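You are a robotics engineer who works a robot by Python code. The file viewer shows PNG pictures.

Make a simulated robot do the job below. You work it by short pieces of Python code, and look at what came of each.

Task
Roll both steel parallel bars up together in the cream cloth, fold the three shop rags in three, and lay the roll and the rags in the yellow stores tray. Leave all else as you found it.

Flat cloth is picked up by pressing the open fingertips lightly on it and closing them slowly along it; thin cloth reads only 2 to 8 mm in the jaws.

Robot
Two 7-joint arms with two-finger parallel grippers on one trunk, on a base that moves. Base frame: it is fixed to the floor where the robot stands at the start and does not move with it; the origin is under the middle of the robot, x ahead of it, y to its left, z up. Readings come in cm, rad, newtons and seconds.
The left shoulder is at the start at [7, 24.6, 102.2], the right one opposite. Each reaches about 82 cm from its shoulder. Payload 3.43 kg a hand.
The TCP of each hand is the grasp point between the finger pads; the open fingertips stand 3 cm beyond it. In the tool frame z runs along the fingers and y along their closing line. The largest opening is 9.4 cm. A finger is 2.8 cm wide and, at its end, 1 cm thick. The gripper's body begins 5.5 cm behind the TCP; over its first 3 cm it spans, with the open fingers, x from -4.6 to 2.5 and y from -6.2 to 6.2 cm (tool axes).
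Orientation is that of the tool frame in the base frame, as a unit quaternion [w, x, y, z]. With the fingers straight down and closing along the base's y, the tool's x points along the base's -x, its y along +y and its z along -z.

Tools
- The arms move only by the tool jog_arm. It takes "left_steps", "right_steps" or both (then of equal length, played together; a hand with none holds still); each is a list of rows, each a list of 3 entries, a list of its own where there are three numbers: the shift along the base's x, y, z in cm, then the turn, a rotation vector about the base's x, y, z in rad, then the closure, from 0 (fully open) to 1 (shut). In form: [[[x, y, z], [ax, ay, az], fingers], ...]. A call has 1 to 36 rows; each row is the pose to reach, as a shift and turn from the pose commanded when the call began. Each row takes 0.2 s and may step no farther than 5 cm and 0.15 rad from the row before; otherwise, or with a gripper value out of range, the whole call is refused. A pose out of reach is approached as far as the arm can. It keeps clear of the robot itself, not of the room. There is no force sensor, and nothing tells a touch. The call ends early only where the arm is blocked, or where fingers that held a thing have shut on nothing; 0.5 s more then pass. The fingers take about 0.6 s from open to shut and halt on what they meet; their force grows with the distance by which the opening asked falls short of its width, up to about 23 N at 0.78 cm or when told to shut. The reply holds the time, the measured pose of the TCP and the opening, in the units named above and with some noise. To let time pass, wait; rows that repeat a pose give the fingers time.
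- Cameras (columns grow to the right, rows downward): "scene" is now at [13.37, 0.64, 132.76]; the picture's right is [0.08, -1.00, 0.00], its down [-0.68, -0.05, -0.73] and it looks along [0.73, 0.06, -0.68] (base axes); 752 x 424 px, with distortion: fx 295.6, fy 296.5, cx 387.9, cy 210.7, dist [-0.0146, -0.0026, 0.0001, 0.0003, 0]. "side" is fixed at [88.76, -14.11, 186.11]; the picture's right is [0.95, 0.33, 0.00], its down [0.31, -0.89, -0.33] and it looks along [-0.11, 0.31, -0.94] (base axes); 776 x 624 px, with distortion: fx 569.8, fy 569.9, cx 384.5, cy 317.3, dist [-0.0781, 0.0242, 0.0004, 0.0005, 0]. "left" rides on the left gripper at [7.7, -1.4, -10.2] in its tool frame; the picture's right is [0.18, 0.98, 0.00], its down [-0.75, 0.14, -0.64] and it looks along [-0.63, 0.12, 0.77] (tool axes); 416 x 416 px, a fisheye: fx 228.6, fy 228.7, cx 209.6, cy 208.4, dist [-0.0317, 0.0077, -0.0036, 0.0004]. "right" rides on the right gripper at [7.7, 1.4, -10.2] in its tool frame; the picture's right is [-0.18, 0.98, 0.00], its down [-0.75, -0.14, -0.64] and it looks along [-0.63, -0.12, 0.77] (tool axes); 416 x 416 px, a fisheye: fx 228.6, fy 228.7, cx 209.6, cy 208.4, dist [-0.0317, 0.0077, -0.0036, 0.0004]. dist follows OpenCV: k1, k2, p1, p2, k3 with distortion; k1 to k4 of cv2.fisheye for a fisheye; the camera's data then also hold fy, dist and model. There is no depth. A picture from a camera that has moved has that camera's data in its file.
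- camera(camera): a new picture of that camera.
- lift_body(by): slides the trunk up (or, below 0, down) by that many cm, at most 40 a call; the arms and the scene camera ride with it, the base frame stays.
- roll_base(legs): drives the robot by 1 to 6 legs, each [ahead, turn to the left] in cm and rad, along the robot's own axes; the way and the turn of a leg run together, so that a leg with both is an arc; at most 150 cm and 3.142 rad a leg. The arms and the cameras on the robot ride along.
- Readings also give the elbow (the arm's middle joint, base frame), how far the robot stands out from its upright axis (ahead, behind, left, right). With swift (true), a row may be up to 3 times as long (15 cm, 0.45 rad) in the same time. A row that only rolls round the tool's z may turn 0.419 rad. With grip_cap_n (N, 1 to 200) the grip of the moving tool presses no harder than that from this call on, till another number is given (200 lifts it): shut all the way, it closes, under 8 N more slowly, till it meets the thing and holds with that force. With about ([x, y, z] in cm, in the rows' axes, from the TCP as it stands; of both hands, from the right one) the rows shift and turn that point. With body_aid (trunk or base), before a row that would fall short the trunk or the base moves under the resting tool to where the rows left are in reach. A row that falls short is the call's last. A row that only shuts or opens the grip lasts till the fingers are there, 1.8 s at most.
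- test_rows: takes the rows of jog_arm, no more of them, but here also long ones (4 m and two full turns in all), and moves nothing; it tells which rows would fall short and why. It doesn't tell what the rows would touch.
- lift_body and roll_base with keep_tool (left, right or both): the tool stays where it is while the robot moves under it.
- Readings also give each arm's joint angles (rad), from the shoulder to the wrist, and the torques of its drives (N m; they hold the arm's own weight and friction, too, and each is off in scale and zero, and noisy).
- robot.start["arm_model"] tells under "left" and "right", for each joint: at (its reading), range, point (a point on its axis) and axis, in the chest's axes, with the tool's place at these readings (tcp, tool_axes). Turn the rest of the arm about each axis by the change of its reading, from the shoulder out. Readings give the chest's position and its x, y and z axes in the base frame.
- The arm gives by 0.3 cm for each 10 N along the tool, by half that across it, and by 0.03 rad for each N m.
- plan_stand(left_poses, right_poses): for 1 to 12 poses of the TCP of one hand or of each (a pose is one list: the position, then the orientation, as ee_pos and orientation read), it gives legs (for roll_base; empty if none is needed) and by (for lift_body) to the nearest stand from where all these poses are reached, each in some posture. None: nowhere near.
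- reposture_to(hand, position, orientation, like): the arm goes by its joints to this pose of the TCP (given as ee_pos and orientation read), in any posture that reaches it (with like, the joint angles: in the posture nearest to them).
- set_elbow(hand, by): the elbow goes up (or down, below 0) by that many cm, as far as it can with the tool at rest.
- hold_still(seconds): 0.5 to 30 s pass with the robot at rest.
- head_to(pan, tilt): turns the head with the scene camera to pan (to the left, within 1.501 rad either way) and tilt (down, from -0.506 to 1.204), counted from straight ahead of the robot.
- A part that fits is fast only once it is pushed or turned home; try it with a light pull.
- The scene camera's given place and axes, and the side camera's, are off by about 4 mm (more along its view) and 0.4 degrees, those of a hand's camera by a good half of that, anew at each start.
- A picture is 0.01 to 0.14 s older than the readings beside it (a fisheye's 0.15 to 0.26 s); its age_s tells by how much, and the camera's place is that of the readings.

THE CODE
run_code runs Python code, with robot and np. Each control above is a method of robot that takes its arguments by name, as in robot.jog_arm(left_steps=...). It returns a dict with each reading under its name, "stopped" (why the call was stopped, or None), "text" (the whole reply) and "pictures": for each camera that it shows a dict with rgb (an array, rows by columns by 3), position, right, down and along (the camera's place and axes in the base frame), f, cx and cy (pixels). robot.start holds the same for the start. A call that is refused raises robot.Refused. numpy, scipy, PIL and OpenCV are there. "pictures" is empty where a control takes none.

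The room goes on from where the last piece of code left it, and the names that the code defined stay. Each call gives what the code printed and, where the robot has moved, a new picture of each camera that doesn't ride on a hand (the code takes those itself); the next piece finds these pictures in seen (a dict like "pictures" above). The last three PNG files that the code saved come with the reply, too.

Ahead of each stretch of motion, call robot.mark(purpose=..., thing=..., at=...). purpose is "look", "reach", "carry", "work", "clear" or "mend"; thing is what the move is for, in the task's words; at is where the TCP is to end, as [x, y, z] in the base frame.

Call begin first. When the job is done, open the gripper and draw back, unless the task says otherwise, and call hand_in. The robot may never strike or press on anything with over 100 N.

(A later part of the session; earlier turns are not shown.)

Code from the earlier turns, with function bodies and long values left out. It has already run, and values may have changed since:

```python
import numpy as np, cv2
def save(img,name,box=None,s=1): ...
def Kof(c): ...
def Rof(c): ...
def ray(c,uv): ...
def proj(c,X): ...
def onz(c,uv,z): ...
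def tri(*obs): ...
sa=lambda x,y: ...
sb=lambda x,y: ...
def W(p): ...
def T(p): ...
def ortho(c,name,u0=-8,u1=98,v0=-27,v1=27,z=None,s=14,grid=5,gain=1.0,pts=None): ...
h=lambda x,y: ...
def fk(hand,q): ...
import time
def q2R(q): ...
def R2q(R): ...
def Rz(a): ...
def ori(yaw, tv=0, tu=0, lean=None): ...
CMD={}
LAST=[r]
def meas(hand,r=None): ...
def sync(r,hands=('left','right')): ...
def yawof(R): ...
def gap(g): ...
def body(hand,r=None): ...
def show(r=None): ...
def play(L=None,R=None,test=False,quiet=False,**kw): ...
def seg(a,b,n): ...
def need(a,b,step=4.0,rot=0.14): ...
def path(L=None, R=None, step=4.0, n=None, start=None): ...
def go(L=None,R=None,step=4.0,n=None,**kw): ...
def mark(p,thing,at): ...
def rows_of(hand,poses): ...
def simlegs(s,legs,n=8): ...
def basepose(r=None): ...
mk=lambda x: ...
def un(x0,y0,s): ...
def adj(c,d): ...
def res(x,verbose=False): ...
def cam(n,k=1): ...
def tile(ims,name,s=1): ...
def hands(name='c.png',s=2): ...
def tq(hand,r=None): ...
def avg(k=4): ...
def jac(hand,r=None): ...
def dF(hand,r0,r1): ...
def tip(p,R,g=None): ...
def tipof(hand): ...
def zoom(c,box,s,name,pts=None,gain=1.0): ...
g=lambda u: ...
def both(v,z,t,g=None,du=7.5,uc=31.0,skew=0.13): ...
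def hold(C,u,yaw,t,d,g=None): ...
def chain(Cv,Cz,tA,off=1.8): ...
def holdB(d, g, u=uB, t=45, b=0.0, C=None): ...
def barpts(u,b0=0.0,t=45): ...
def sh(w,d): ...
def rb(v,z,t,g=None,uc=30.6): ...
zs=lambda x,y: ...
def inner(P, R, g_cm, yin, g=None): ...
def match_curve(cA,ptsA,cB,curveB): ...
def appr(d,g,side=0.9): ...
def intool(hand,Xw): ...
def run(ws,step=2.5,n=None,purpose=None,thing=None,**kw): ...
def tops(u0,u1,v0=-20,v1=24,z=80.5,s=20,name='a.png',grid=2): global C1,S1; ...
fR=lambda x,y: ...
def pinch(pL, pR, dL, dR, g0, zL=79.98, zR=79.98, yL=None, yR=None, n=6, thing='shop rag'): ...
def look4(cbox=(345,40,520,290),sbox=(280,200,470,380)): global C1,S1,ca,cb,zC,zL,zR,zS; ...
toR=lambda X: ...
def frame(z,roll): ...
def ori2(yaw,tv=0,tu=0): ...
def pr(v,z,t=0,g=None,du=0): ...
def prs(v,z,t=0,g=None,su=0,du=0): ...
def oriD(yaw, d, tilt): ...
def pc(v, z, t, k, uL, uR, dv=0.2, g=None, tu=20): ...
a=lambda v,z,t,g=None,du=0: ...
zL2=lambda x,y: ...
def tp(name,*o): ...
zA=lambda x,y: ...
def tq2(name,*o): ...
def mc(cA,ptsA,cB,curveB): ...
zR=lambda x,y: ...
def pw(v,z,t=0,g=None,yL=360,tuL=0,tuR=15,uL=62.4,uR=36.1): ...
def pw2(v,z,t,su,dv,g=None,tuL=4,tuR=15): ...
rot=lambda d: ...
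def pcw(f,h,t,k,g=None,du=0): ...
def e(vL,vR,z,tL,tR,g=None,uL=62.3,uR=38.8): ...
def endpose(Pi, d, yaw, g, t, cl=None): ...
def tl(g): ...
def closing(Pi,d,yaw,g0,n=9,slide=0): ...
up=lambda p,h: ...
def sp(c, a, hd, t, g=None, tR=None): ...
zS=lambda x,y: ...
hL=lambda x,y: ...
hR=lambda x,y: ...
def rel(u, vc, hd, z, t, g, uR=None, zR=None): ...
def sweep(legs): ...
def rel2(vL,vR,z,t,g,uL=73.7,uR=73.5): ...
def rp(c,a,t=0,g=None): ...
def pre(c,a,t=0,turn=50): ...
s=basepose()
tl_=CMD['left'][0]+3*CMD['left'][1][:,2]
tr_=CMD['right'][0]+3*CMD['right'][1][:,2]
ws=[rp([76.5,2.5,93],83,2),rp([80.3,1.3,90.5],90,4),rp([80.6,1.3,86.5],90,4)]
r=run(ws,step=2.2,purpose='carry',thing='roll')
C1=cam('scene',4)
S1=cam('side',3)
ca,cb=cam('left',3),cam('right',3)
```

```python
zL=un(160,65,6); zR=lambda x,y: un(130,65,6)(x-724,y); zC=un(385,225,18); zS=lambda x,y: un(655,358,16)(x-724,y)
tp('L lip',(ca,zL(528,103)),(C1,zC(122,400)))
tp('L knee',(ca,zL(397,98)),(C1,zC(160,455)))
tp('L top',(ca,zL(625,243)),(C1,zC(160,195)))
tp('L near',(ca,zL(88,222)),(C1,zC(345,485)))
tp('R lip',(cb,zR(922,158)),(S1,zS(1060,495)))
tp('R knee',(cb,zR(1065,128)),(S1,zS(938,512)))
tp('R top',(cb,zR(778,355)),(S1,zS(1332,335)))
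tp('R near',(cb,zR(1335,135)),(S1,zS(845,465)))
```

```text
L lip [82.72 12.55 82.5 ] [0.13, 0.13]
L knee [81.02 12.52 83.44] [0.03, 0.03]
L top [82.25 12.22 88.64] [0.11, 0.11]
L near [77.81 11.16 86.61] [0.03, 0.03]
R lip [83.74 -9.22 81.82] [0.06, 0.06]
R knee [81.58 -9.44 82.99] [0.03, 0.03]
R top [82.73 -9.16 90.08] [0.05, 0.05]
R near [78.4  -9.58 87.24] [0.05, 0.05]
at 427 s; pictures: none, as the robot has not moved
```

```python
r0=LAST[0]
ws=[rp([80.4,1.3,84.6],90,4),rp([82.2,1.3,83.8],90,4),rp([83.6,1.3,82.4],90,5),rp([83.6,1.3,81.35],90,5)]
r=run(ws,step=1.0,purpose='carry',thing='roll'); time.sleep(.3)
print(dF('left',r0,r),dF('right',r0,r))
ca,cb=cam('left',2),cam('right',2); C1=cam('scene',2); S1=cam('side',2)
tile([zoom(ca,(120,50,300,200),4.5,None,gain=1.6),zoom(cb,(110,50,290,200),4.5,None,gain=1.8)],'b.png')
tile([zoom(C1,(350,140,530,320),4.5,None,gain=1.7),zoom(S1,(560,220,776,460),3.4,None,gain=1.4)],'a.png')
```

```text
test: 4 rows; every row is in reach
t 429.4 stopped: None
  left tcp [83.29  6.88 84.47] err [-0.05 -0.02  0.13] yaw 90 z [ 0.09 -0.   -1.  ] gap 2.85 elbow [ 70.93  36.33 115.8 ] q [ 1.3  -0.11  1.26  0.67  1.12  1.38  2.53]
  right tcp [83.3  -4.29 84.55] err [-0.04  0.01  0.21] yaw -90 z [ 0.09 -0.   -1.  ] gap 2.81 elbow [ 50.34  -1.99 115.6 ] q [1.29 0.1  1.34 0.61 1.25 1.3  1.23]
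[0.19 0.99 5.1 ] [-1.24  1.03 10.41]
at 429 s; pictures: scene, side, b.png, a.png
```

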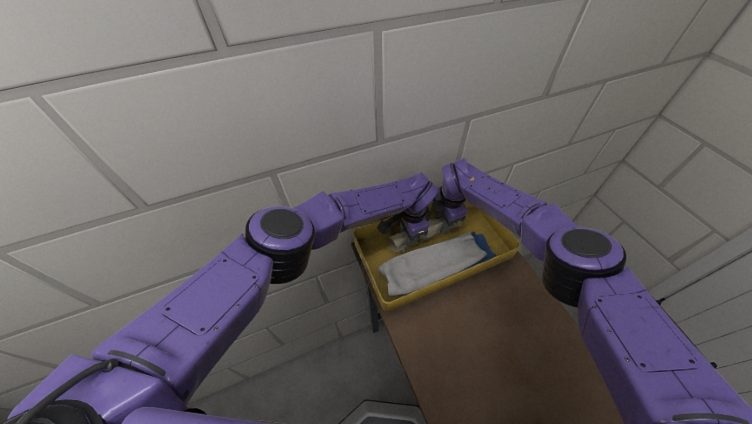

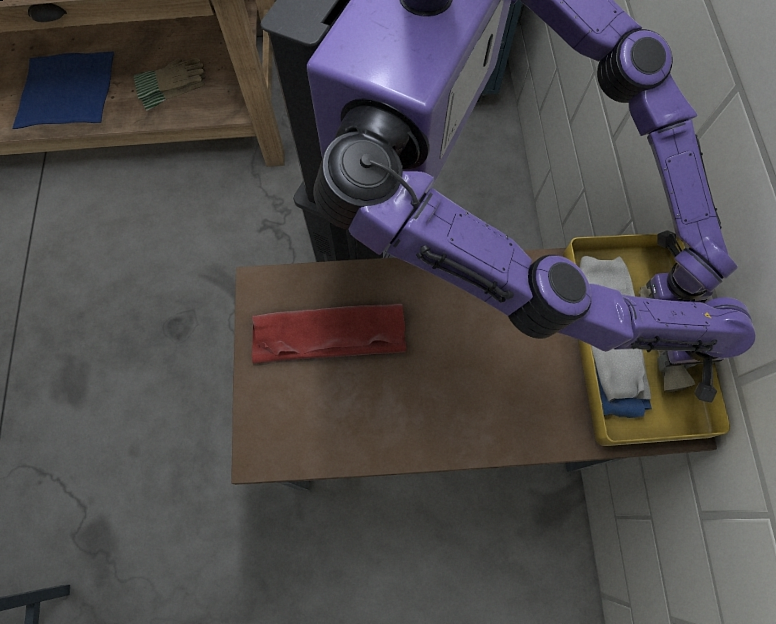

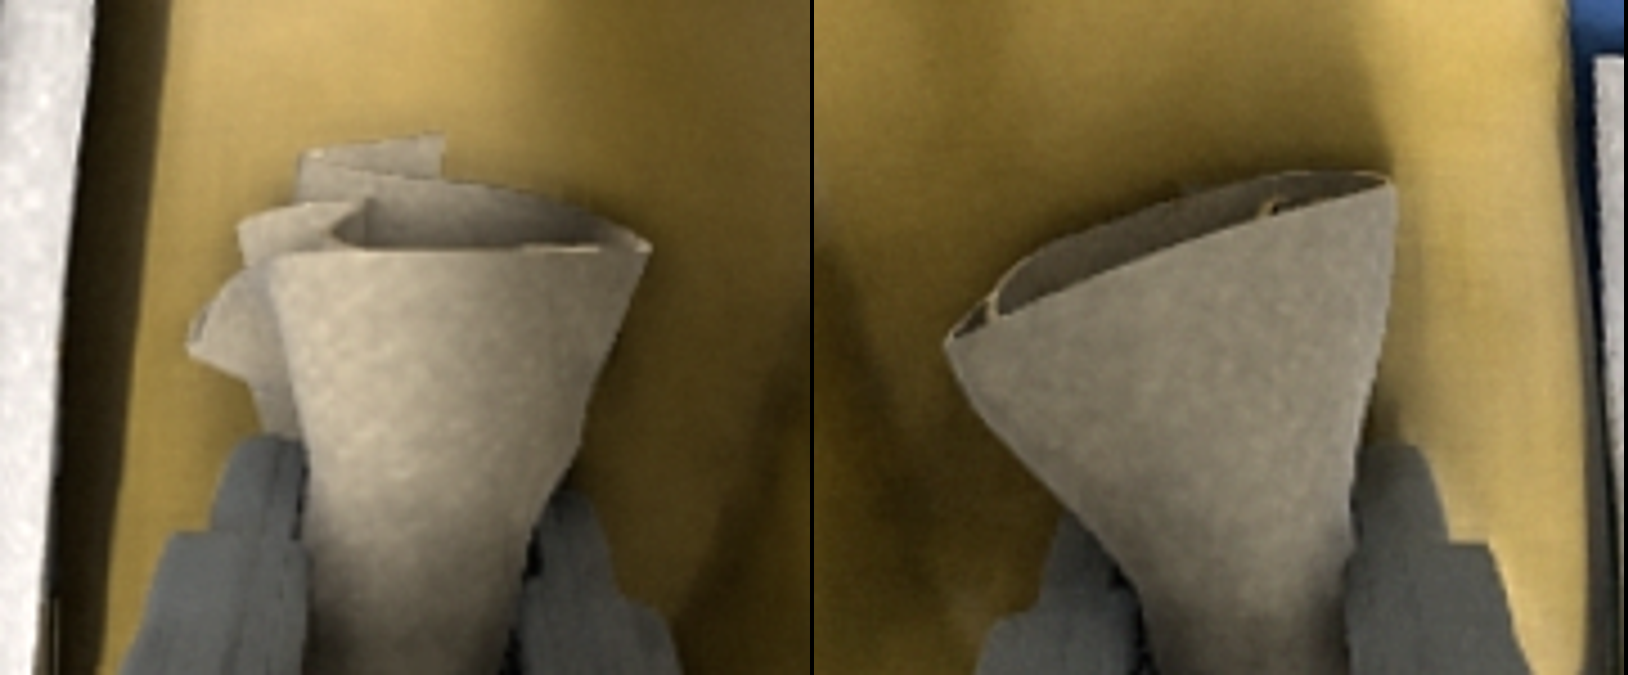

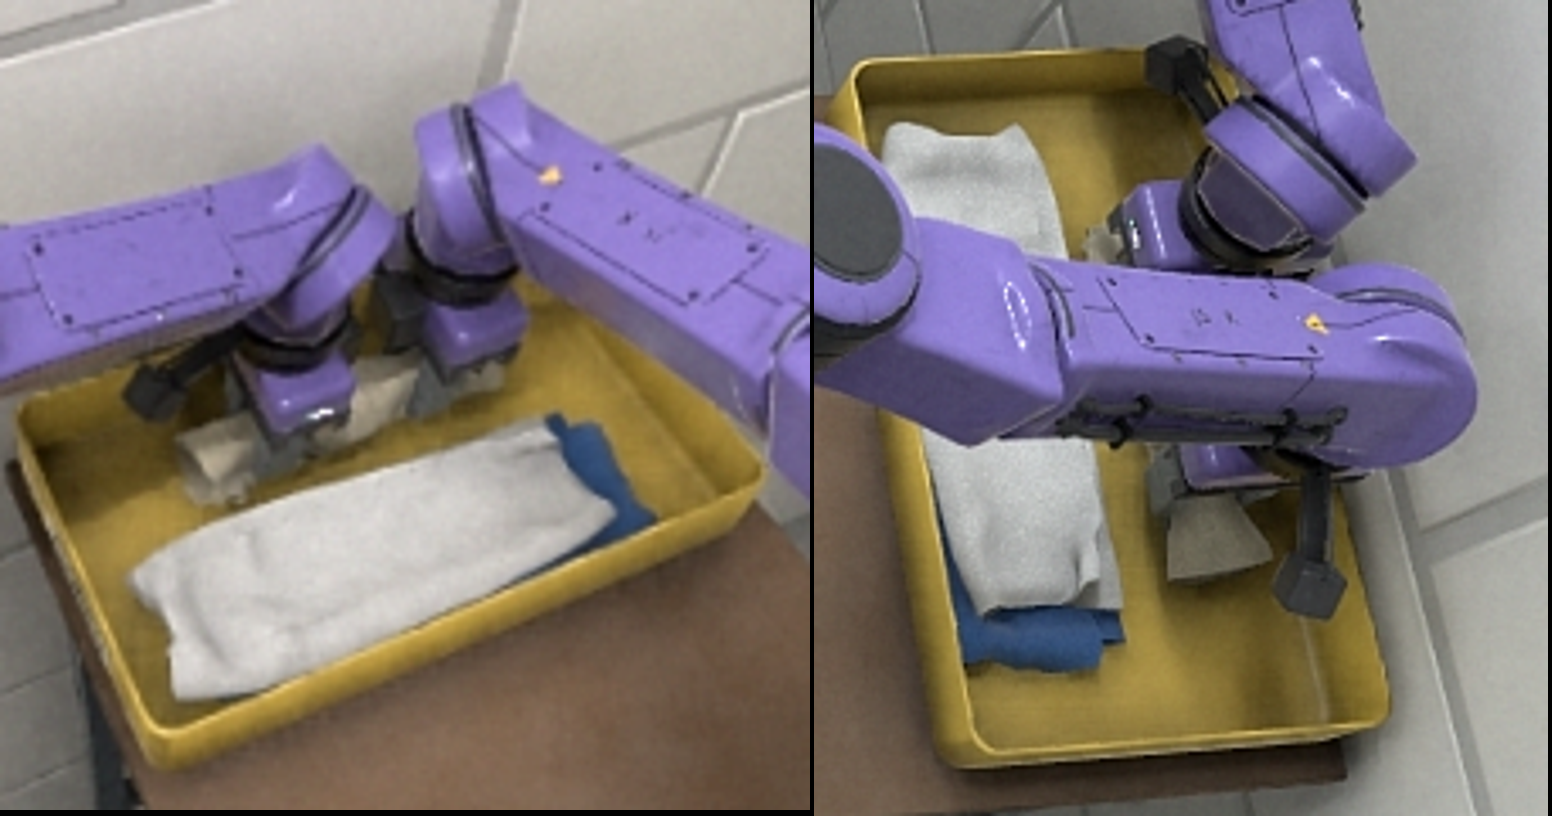

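```python
ws=[rp([83.6,1.3,81.5],90,4,gap(5.3)),rp([83.4,1.3,86.3],90,4),(tip([79,9.5,90.5],ori(80,0,3)),tip([78.5,-7,90.5],ori(-85,0,3)))]
r=run(ws,step=2.2,n=[4,3,3],purpose='clear',thing='roll'); time.sleep(.5)
ca,cb=cam('left',2),cam('right',2)
tile([np.clip(ca['rgb']*1.3,0,255).astype(np.uint8),np.clip(cb['rgb']*1.3,0,255).astype(np.uint8)],'b.png',2)
sweep([[0,np.radians(-50)]])
```

```text
test: 5 rows; every row is in reach
t 433.0 stopped: None
  left tcp [78.75  9.45 93.59] err [-0.09 -0.05  0.09] yaw 80 z [ 0.05  0.   -1.  ] gap 5.29 elbow [ 75.95  41.6  122.1 ] q [1.52 0.14 1.28 1.24 1.12 1.52 2.58]
  right tcp [78.35 -7.04 93.49] err [ 0.01 -0.04 -0.01] yaw -85 z [ 0.05 -0.   -1.  ] gap 5.29 elbow [ 45.33 -10.09 121.9 ] q [1.51 0.44 1.29 1.14 1.22 1.45 1.26]
Lelb max u 76.2 end [64.12  6.11]
Lcam max u 75.7 end [ 46.81 -11.27]
Rcam max u 71.3 end [ 21.89 -30.85]
Lwrist max u 74.7 end [ 40.74 -16.07]
Relb max u 40.2 end [ 4.85 -3.66]
Ltip max u 75.8 end [ 41.49 -16.86]
Rtip max u 73.5 end [ 28.53 -27.09]
at 433 s; pictures: scene, side, b.png
```

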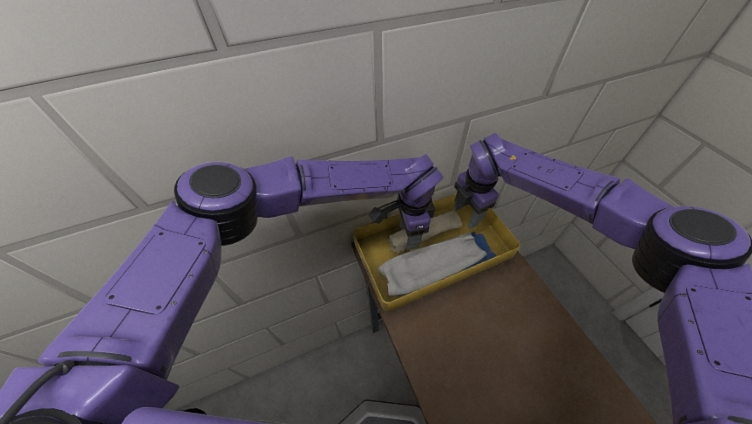

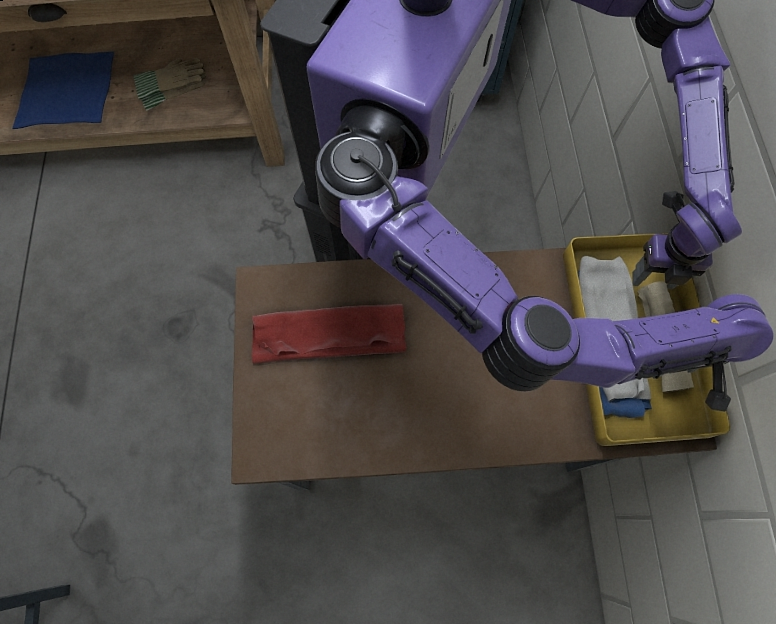

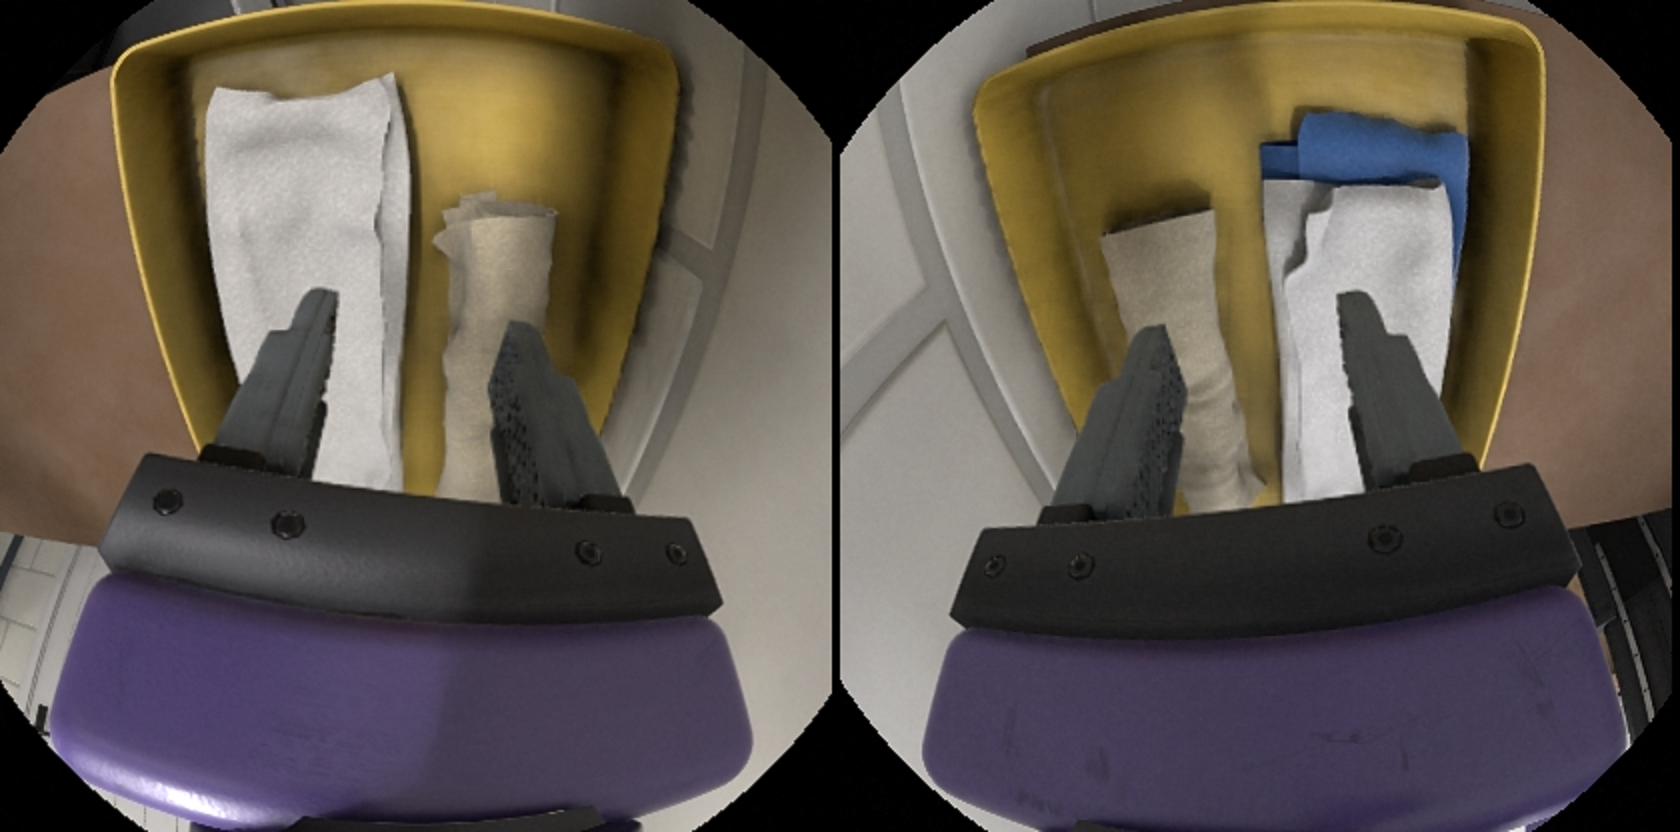

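```python
mark('reach','red shop rag',[23,-27,93.5])
r=robot.roll_base(legs=[[0.0,float(np.radians(-55))]]); sync(r); s=basepose(); print(s,np.degrees(s[2]), r['stopped'])
aR=0.7; eR=np.array([np.cos(np.radians(aR)),np.sin(np.radians(aR))]); yR=aR-90; g0=5.4
PiL=np.array([28.1,6.9,80.32]); PiR=np.array([8.6,6.7,80.32])
L=[tip([35,-9.5,89],ori(-13)),tip([33,-1,86.8],ori(-51)),endpose(up(PiL,3.3),eR,yR,g0,tl(g0))]
R=[tip([17,-16,89],ori(-123)),tip([11,-4.5,86.5],ori(-106)),endpose(up(PiR,3.3),-eR,yR,g0,tl(g0))]
t=go(L,R,step=4.5,test=True)
if 'every row' in t['text']:
    mark('reach','red shop rag',R[-1][0]); r=go(L,R,step=3.5); time.sleep(.6)
    ca,cb=cam('left',3),cam('right',3)
    tile([ortho(cb,None,0,15,-1,14,z=80.9,s=45,grid=1,gain=1.6),ortho(ca,None,22,37,-1,14,z=80.9,s=45,grid=1,gain=1.6)],'c.png')
```

```text
(np.float64(32.0189642788277), np.float64(36.530571028963074), np.float64(-1.4680238848484988)) -84.11157282621814 None
test: 15 rows; every row is in reach
t 439.5 stopped: None
  left tcp [31.    6.95 86.43] err [-0.02  0.02  0.02] yaw -89 z [-0.07  0.   -1.  ] gap 5.29 elbow [ 61.5    3.42 121.8 ] q [1.54 0.13 1.03 1.95 0.97 1.18 1.49]
  right tcp [ 5.69  6.62 86.4 ] err [ 0.01 -0.04 -0.01] yaw -89 z [ 0.07 -0.   -1.  ] gap 5.29 elbow [-20.39  21.96 122.2 ] q [1.59 1.57 0.79 2.41 0.66 1.21 0.73]
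at 440 s; pictures: scene, side, c.png
```

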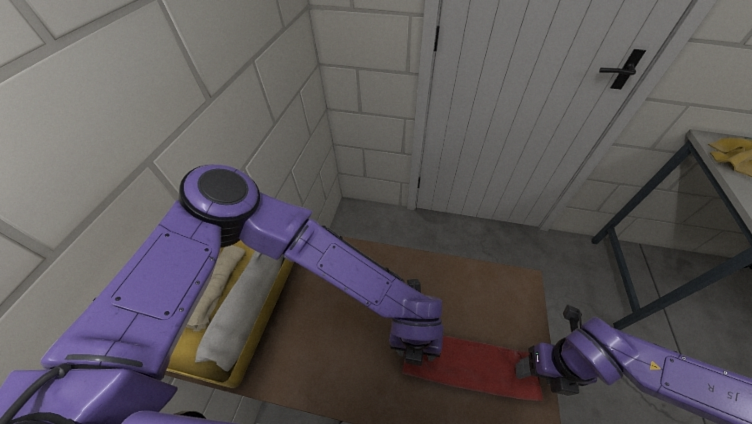

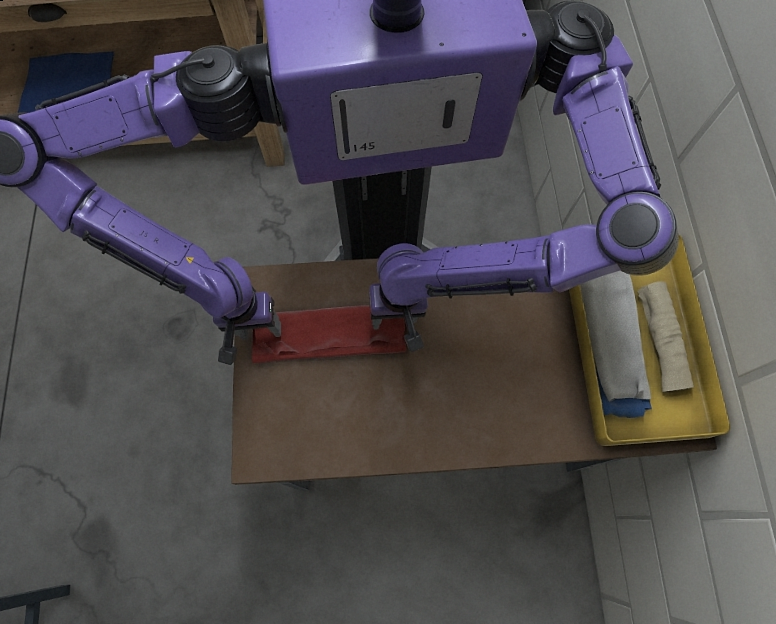

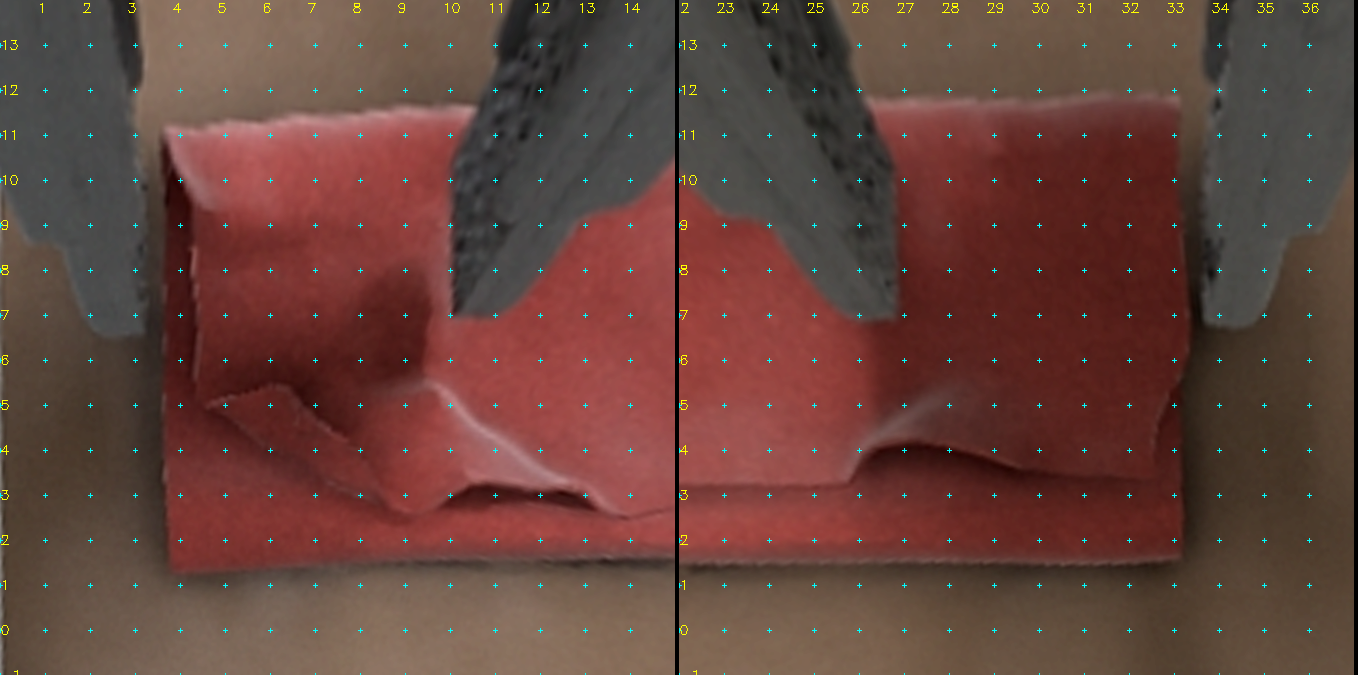

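```python
tops(-4,42,-6,20,z=80.6,s=22)
ca=cam('left',2); cb=cam('right',2)
from PIL import Image
im=np.concatenate([ca['rgb'],cb['rgb']],1)
Image.fromarray(im).resize((1664,832),Image.LANCZOS).save('b.png')
for h in ('left','right'): print(h,CMD[h][0]+3*CMD[h][1][:,2],CMD[h][2])
```

```text
left [30.79  6.93 83.41] 0.42553191489361697
right [ 5.91  6.67 83.41] 0.42553191489361697
at 440 s; pictures: b.png
```

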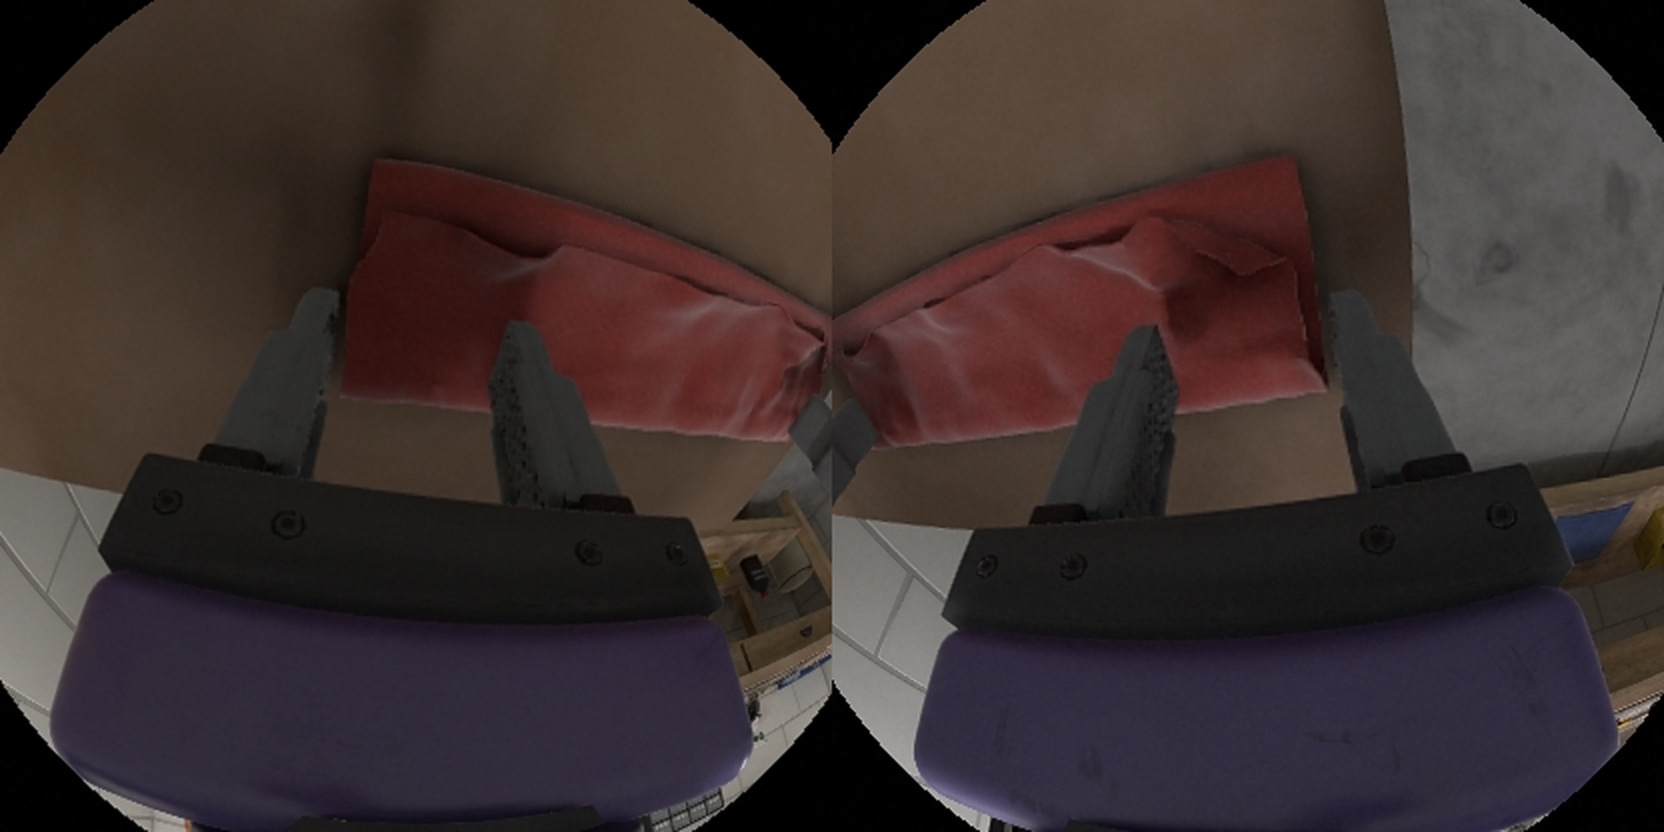

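```python
tops(-4,42,-6,20,z=80.6,s=22,name='c.png')
```

```text
at 440 s; pictures: none, as the robot has not moved
```

```python
import os; print(os.getcwd(), [ (f,os.path.getmtime(f)) for f in os.listdir('.') if f.endswith('.png')][:20])
```

```text
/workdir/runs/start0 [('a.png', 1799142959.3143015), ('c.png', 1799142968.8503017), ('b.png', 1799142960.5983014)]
at 440 s; pictures: none, as the robot has not moved
```

```python
tops(-4,42,-6,20,z=80.6,s=18,name='c.png')
```

```text
at 440 s; pictures: c.png
```

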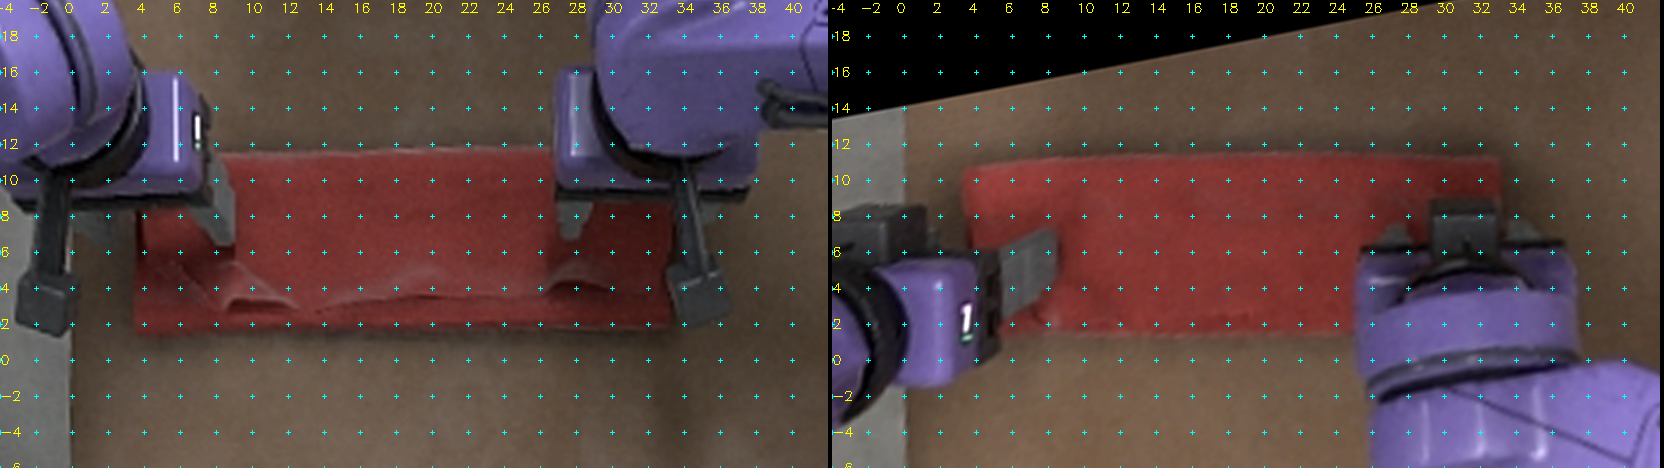

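```python
PiL=np.array([28.25,6.9,80.32]); PiR=np.array([8.6,6.95,80.32])
mark('work','red shop rag',endpose(PiR,-eR,yR,g0,tl(g0))[0])
r=go([endpose(PiL,eR,yR,g0,tl(g0))],[endpose(PiR,-eR,yR,g0,tl(g0))],n=[3])
r=play(closing(PiL,eR,yR,g0),closing(PiR,-eR,yR,g0))
ca=cam('left',2); cb=cam('right',2)
Image.fromarray(np.concatenate([ca['rgb'],cb['rgb']],1)).resize((1664,832),Image.LANCZOS).save('b.png')
tops(-4,42,-6,20,z=80.6,s=18,name='c.png')
```

```text
t 440.6 stopped: None
  left tcp [31.14  6.99 83.27] err [-0.03  0.06  0.16] yaw -89 z [-0.07  0.   -1.  ] gap 5.29 elbow [ 60.9    3.56 119.9 ] q [1.48 0.11 0.98 1.89 0.93 1.14 1.5 ]
  right tcp [ 5.71  6.89 83.25] err [ 0.03 -0.03  0.14] yaw -90 z [ 0.07  0.   -1.  ] gap 5.29 elbow [-19.77  19.31 122.  ] q [1.54 1.47 0.74 2.34 0.63 1.09 0.86]
t 443.8 stopped: None
  left tcp [29.45  6.96 83.32] err [0.04 0.05 0.21] yaw -89 z [-0.28 -0.   -0.96] gap 0.52 elbow [ 63.93   4.57 117.8 ] q [1.4  0.22 1.02 1.93 0.84 0.96 1.54]
  right tcp [ 7.61  6.92 83.44] err [ 0.18 -0.01  0.33] yaw -89 z [ 0.29 -0.   -0.96] gap 0.48 elbow [-20.27  21.47 122.  ] q [1.54 1.54 0.74 2.31 0.88 0.84 0.71]
at 444 s; pictures: scene, side, b.png, c.png
```

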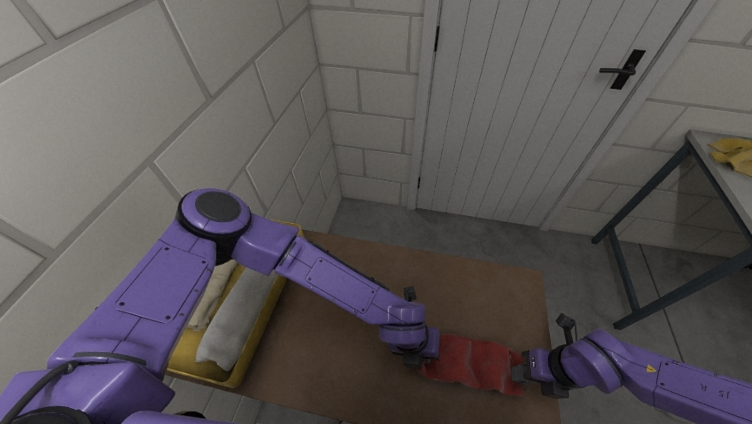

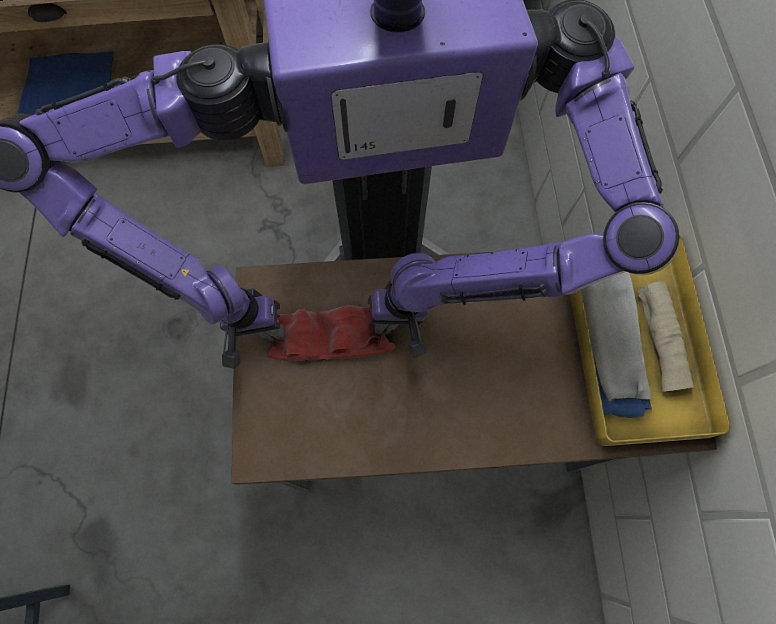

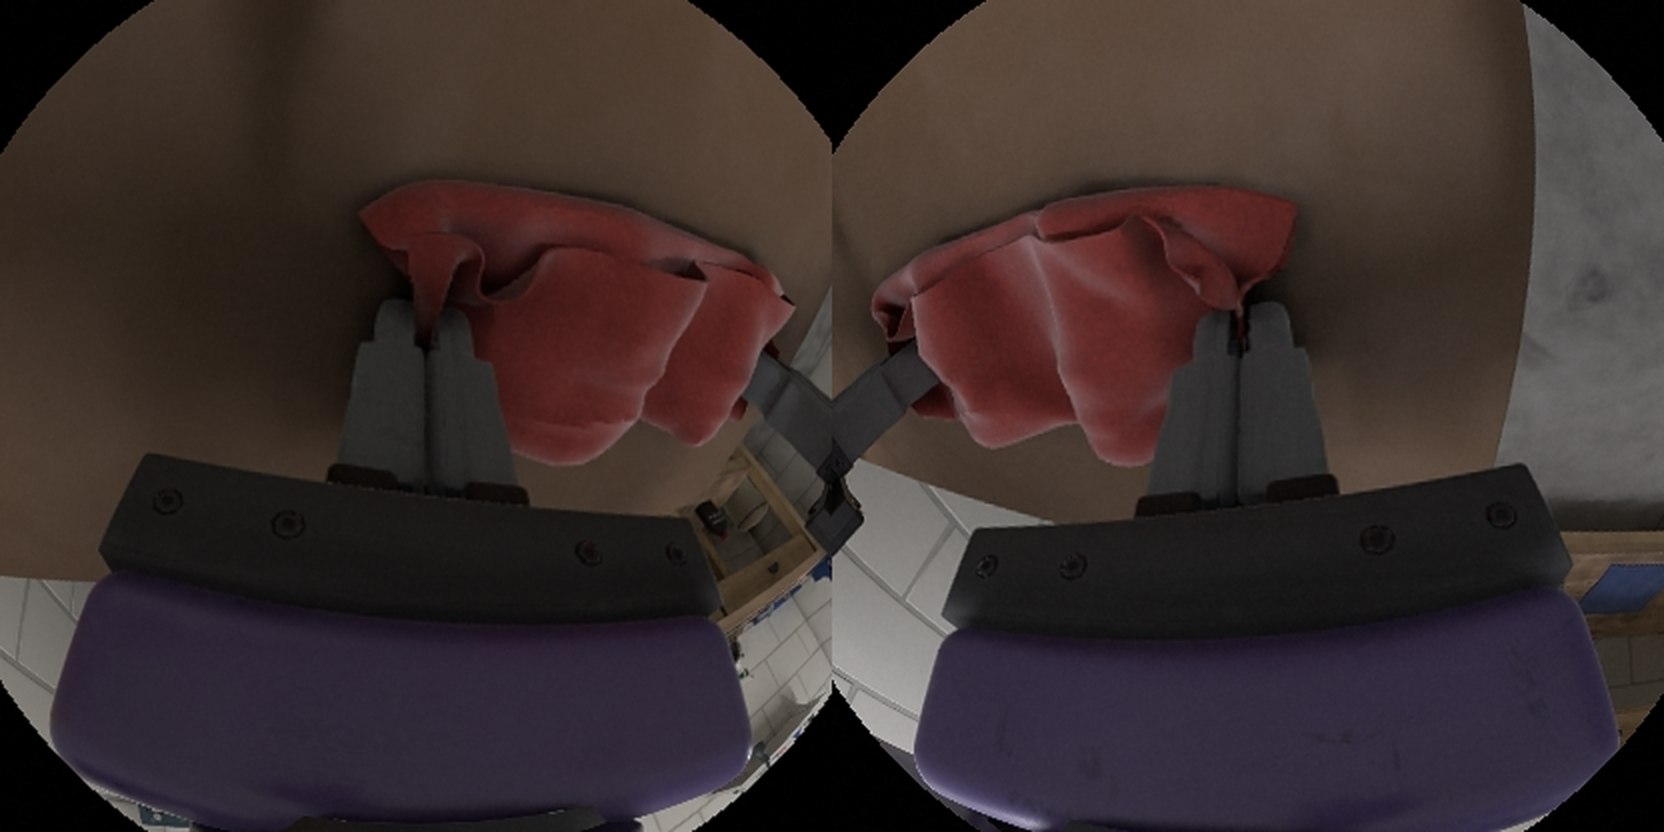

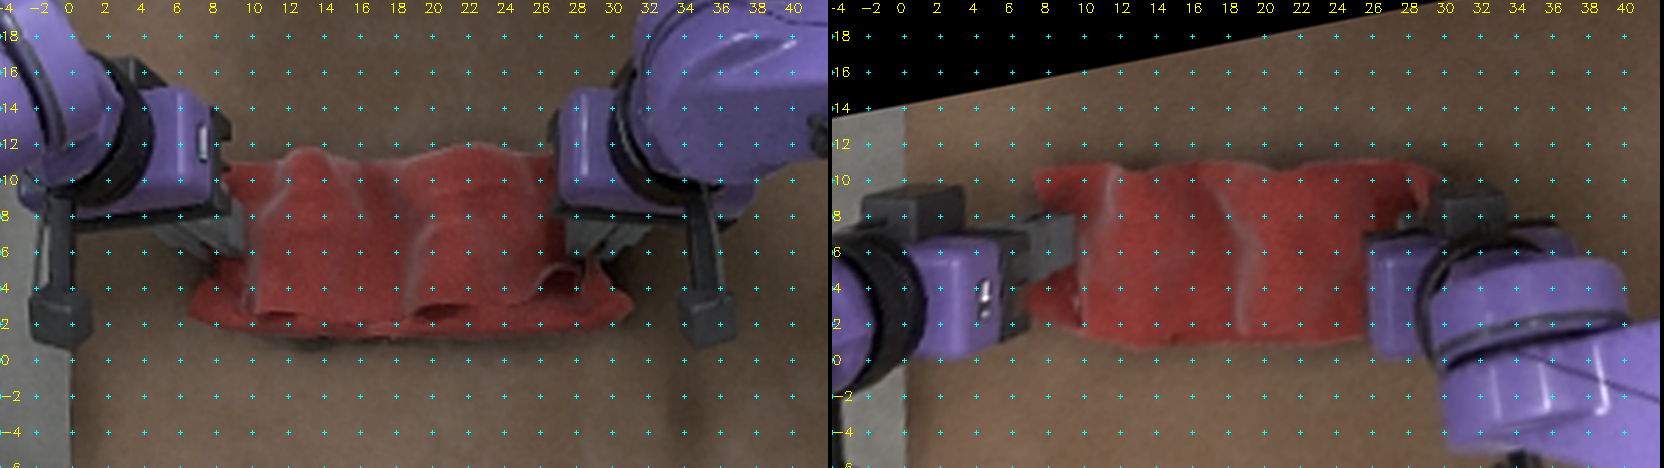

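```python
tL=CMD['left'][0]+3*CMD['left'][1][:,2]; tR=CMD['right'][0]+3*CMD['right'][1][:,2]
c0=(tL+tR)/2; hd=np.linalg.norm((tL-tR)[:2])/2; a0=np.degrees(np.arctan2(*(tL-tR)[[1,0]]))
print(tL,tR,c0,hd,a0)
ws=[sp(c0+[0,-.2,1.0],a0,hd+0.6,17),sp(c0+[0.3,-1.0,2.6],a0+1,hd+1.3,19),sp(c0+[0.8,-2.6,4.6],a0+2,hd+1.5,20)]
r=run(ws,n=[2,2,2],purpose='carry',thing='red shop rag')
ca=cam('left',2); cb=cam('right',2)
Image.fromarray(np.concatenate([ca['rgb'],cb['rgb']],1)).resize((1664,832),Image.LANCZOS).save('b.png')
tops(-4,42,-8,18,z=84,s=18,name='c.png')
```

```text
[28.59  6.9  80.22] [ 8.26  6.95 80.22] [18.43  6.93 80.22] 10.16143795716921 -0.1177876673718586
test: 3 rows; every row is in reach
t 446.3 stopped: None
  left tcp [31.85  4.74 87.58] err [-0.06  0.   -0.06] yaw -88 z [-0.34 -0.01 -0.94] gap 0.48 elbow [ 68.18   5.4  120.8 ] q [1.5  0.38 1.05 2.04 0.95 0.9  1.48]
  right tcp [ 6.49  3.93 87.65] err [-0.05  0.02  0.01] yaw -88 z [ 0.34  0.01 -0.94] gap 0.33 elbow [-20.68  24.13 122.2 ] q [1.63 1.66 0.84 2.31 1.11 0.99 0.41]
at 446 s; pictures: scene, side, b.png, c.png
```

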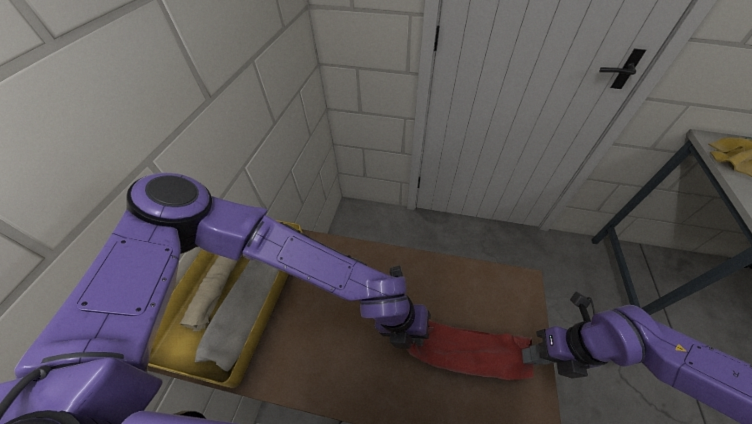

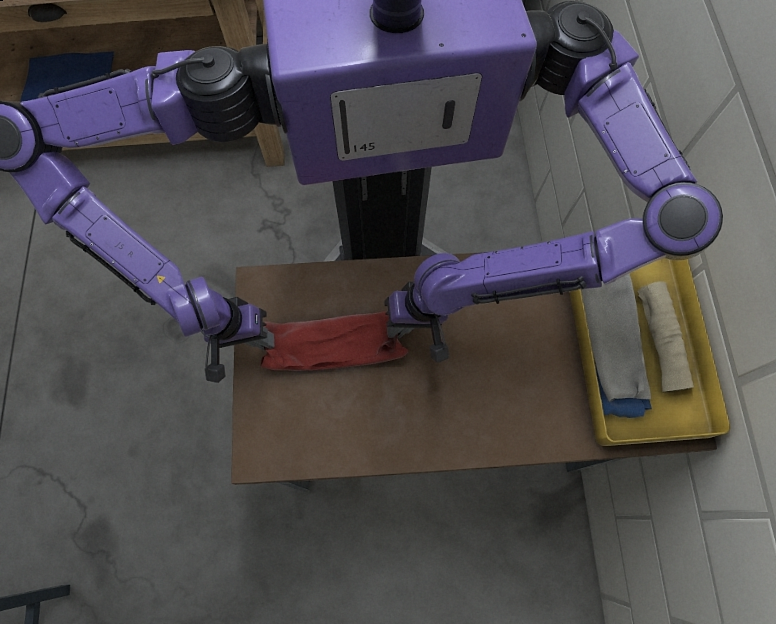

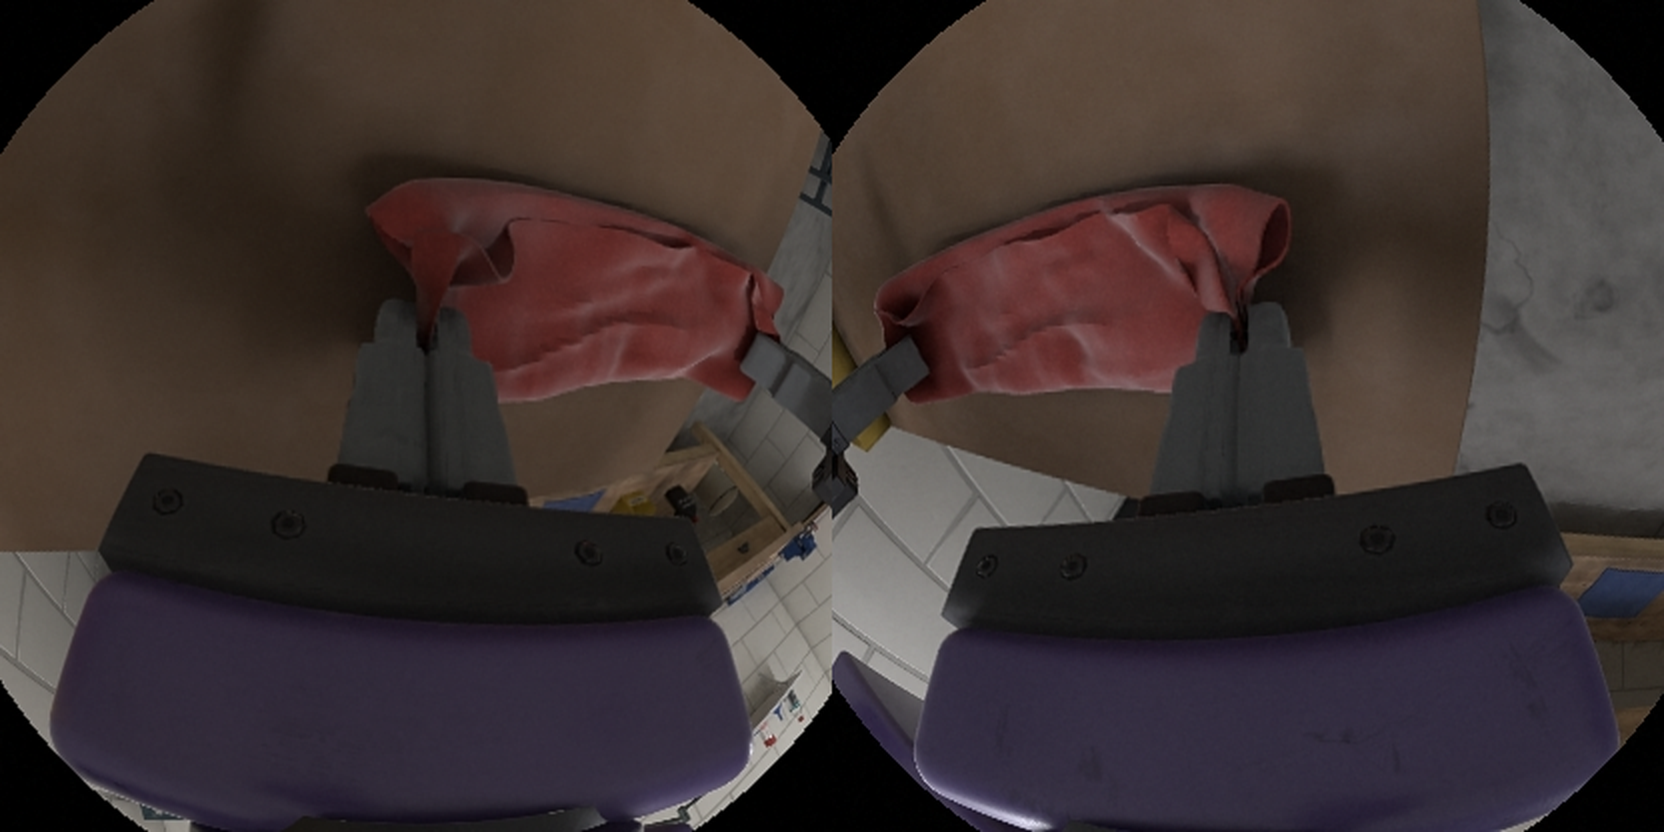

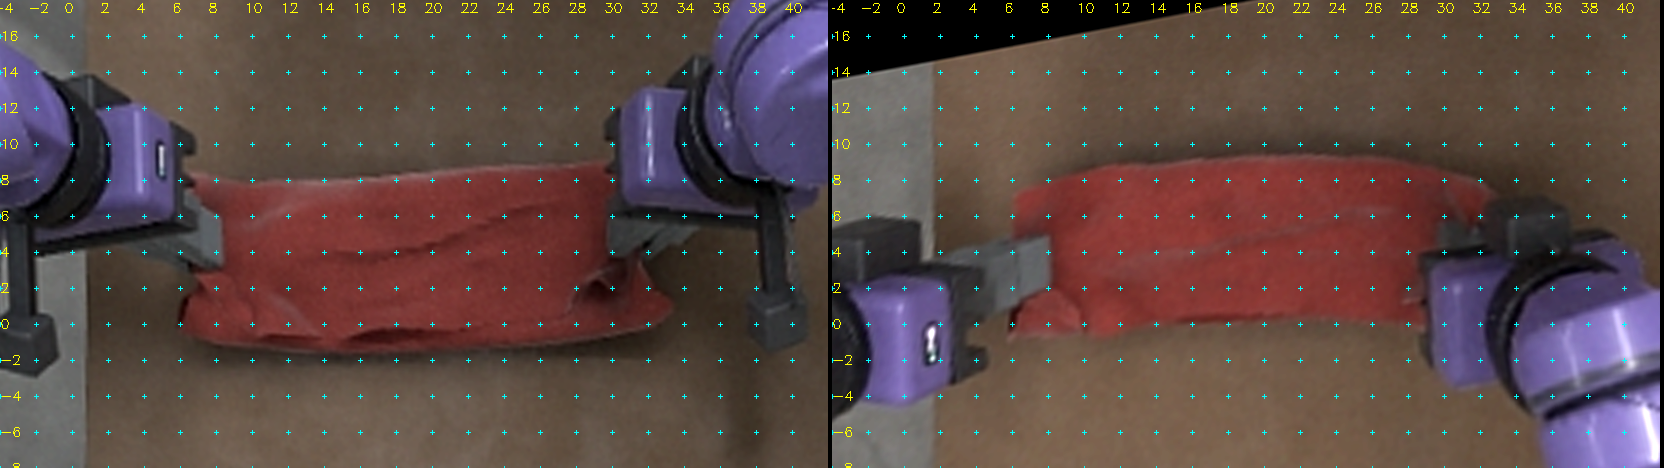

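```python
ca=cam('left',4); cb=cam('right',4)
def z_(c,box,s=6,g=2.0):
    im=np.clip((c['rgb'].astype(float)/255)**0.8*255*g/1.3,0,255).astype(np.uint8)
    return np.array(Image.fromarray(im).crop(box).resize(((box[2]-box[0])*s,(box[3]-box[1])*s),Image.BICUBIC))
tile([z_(cb,(130,80,250,200),7),z_(ca,(330,110,416,230),7)],'a.png')
tile([z_(ca,(170,80,290,200),7),z_(cb,(0,110,86,230),7)],'b.png')
print(robot.camera(camera='left')['text'][:600])
```

```text
taken
at 446 s; pictures: a.png, b.png
```

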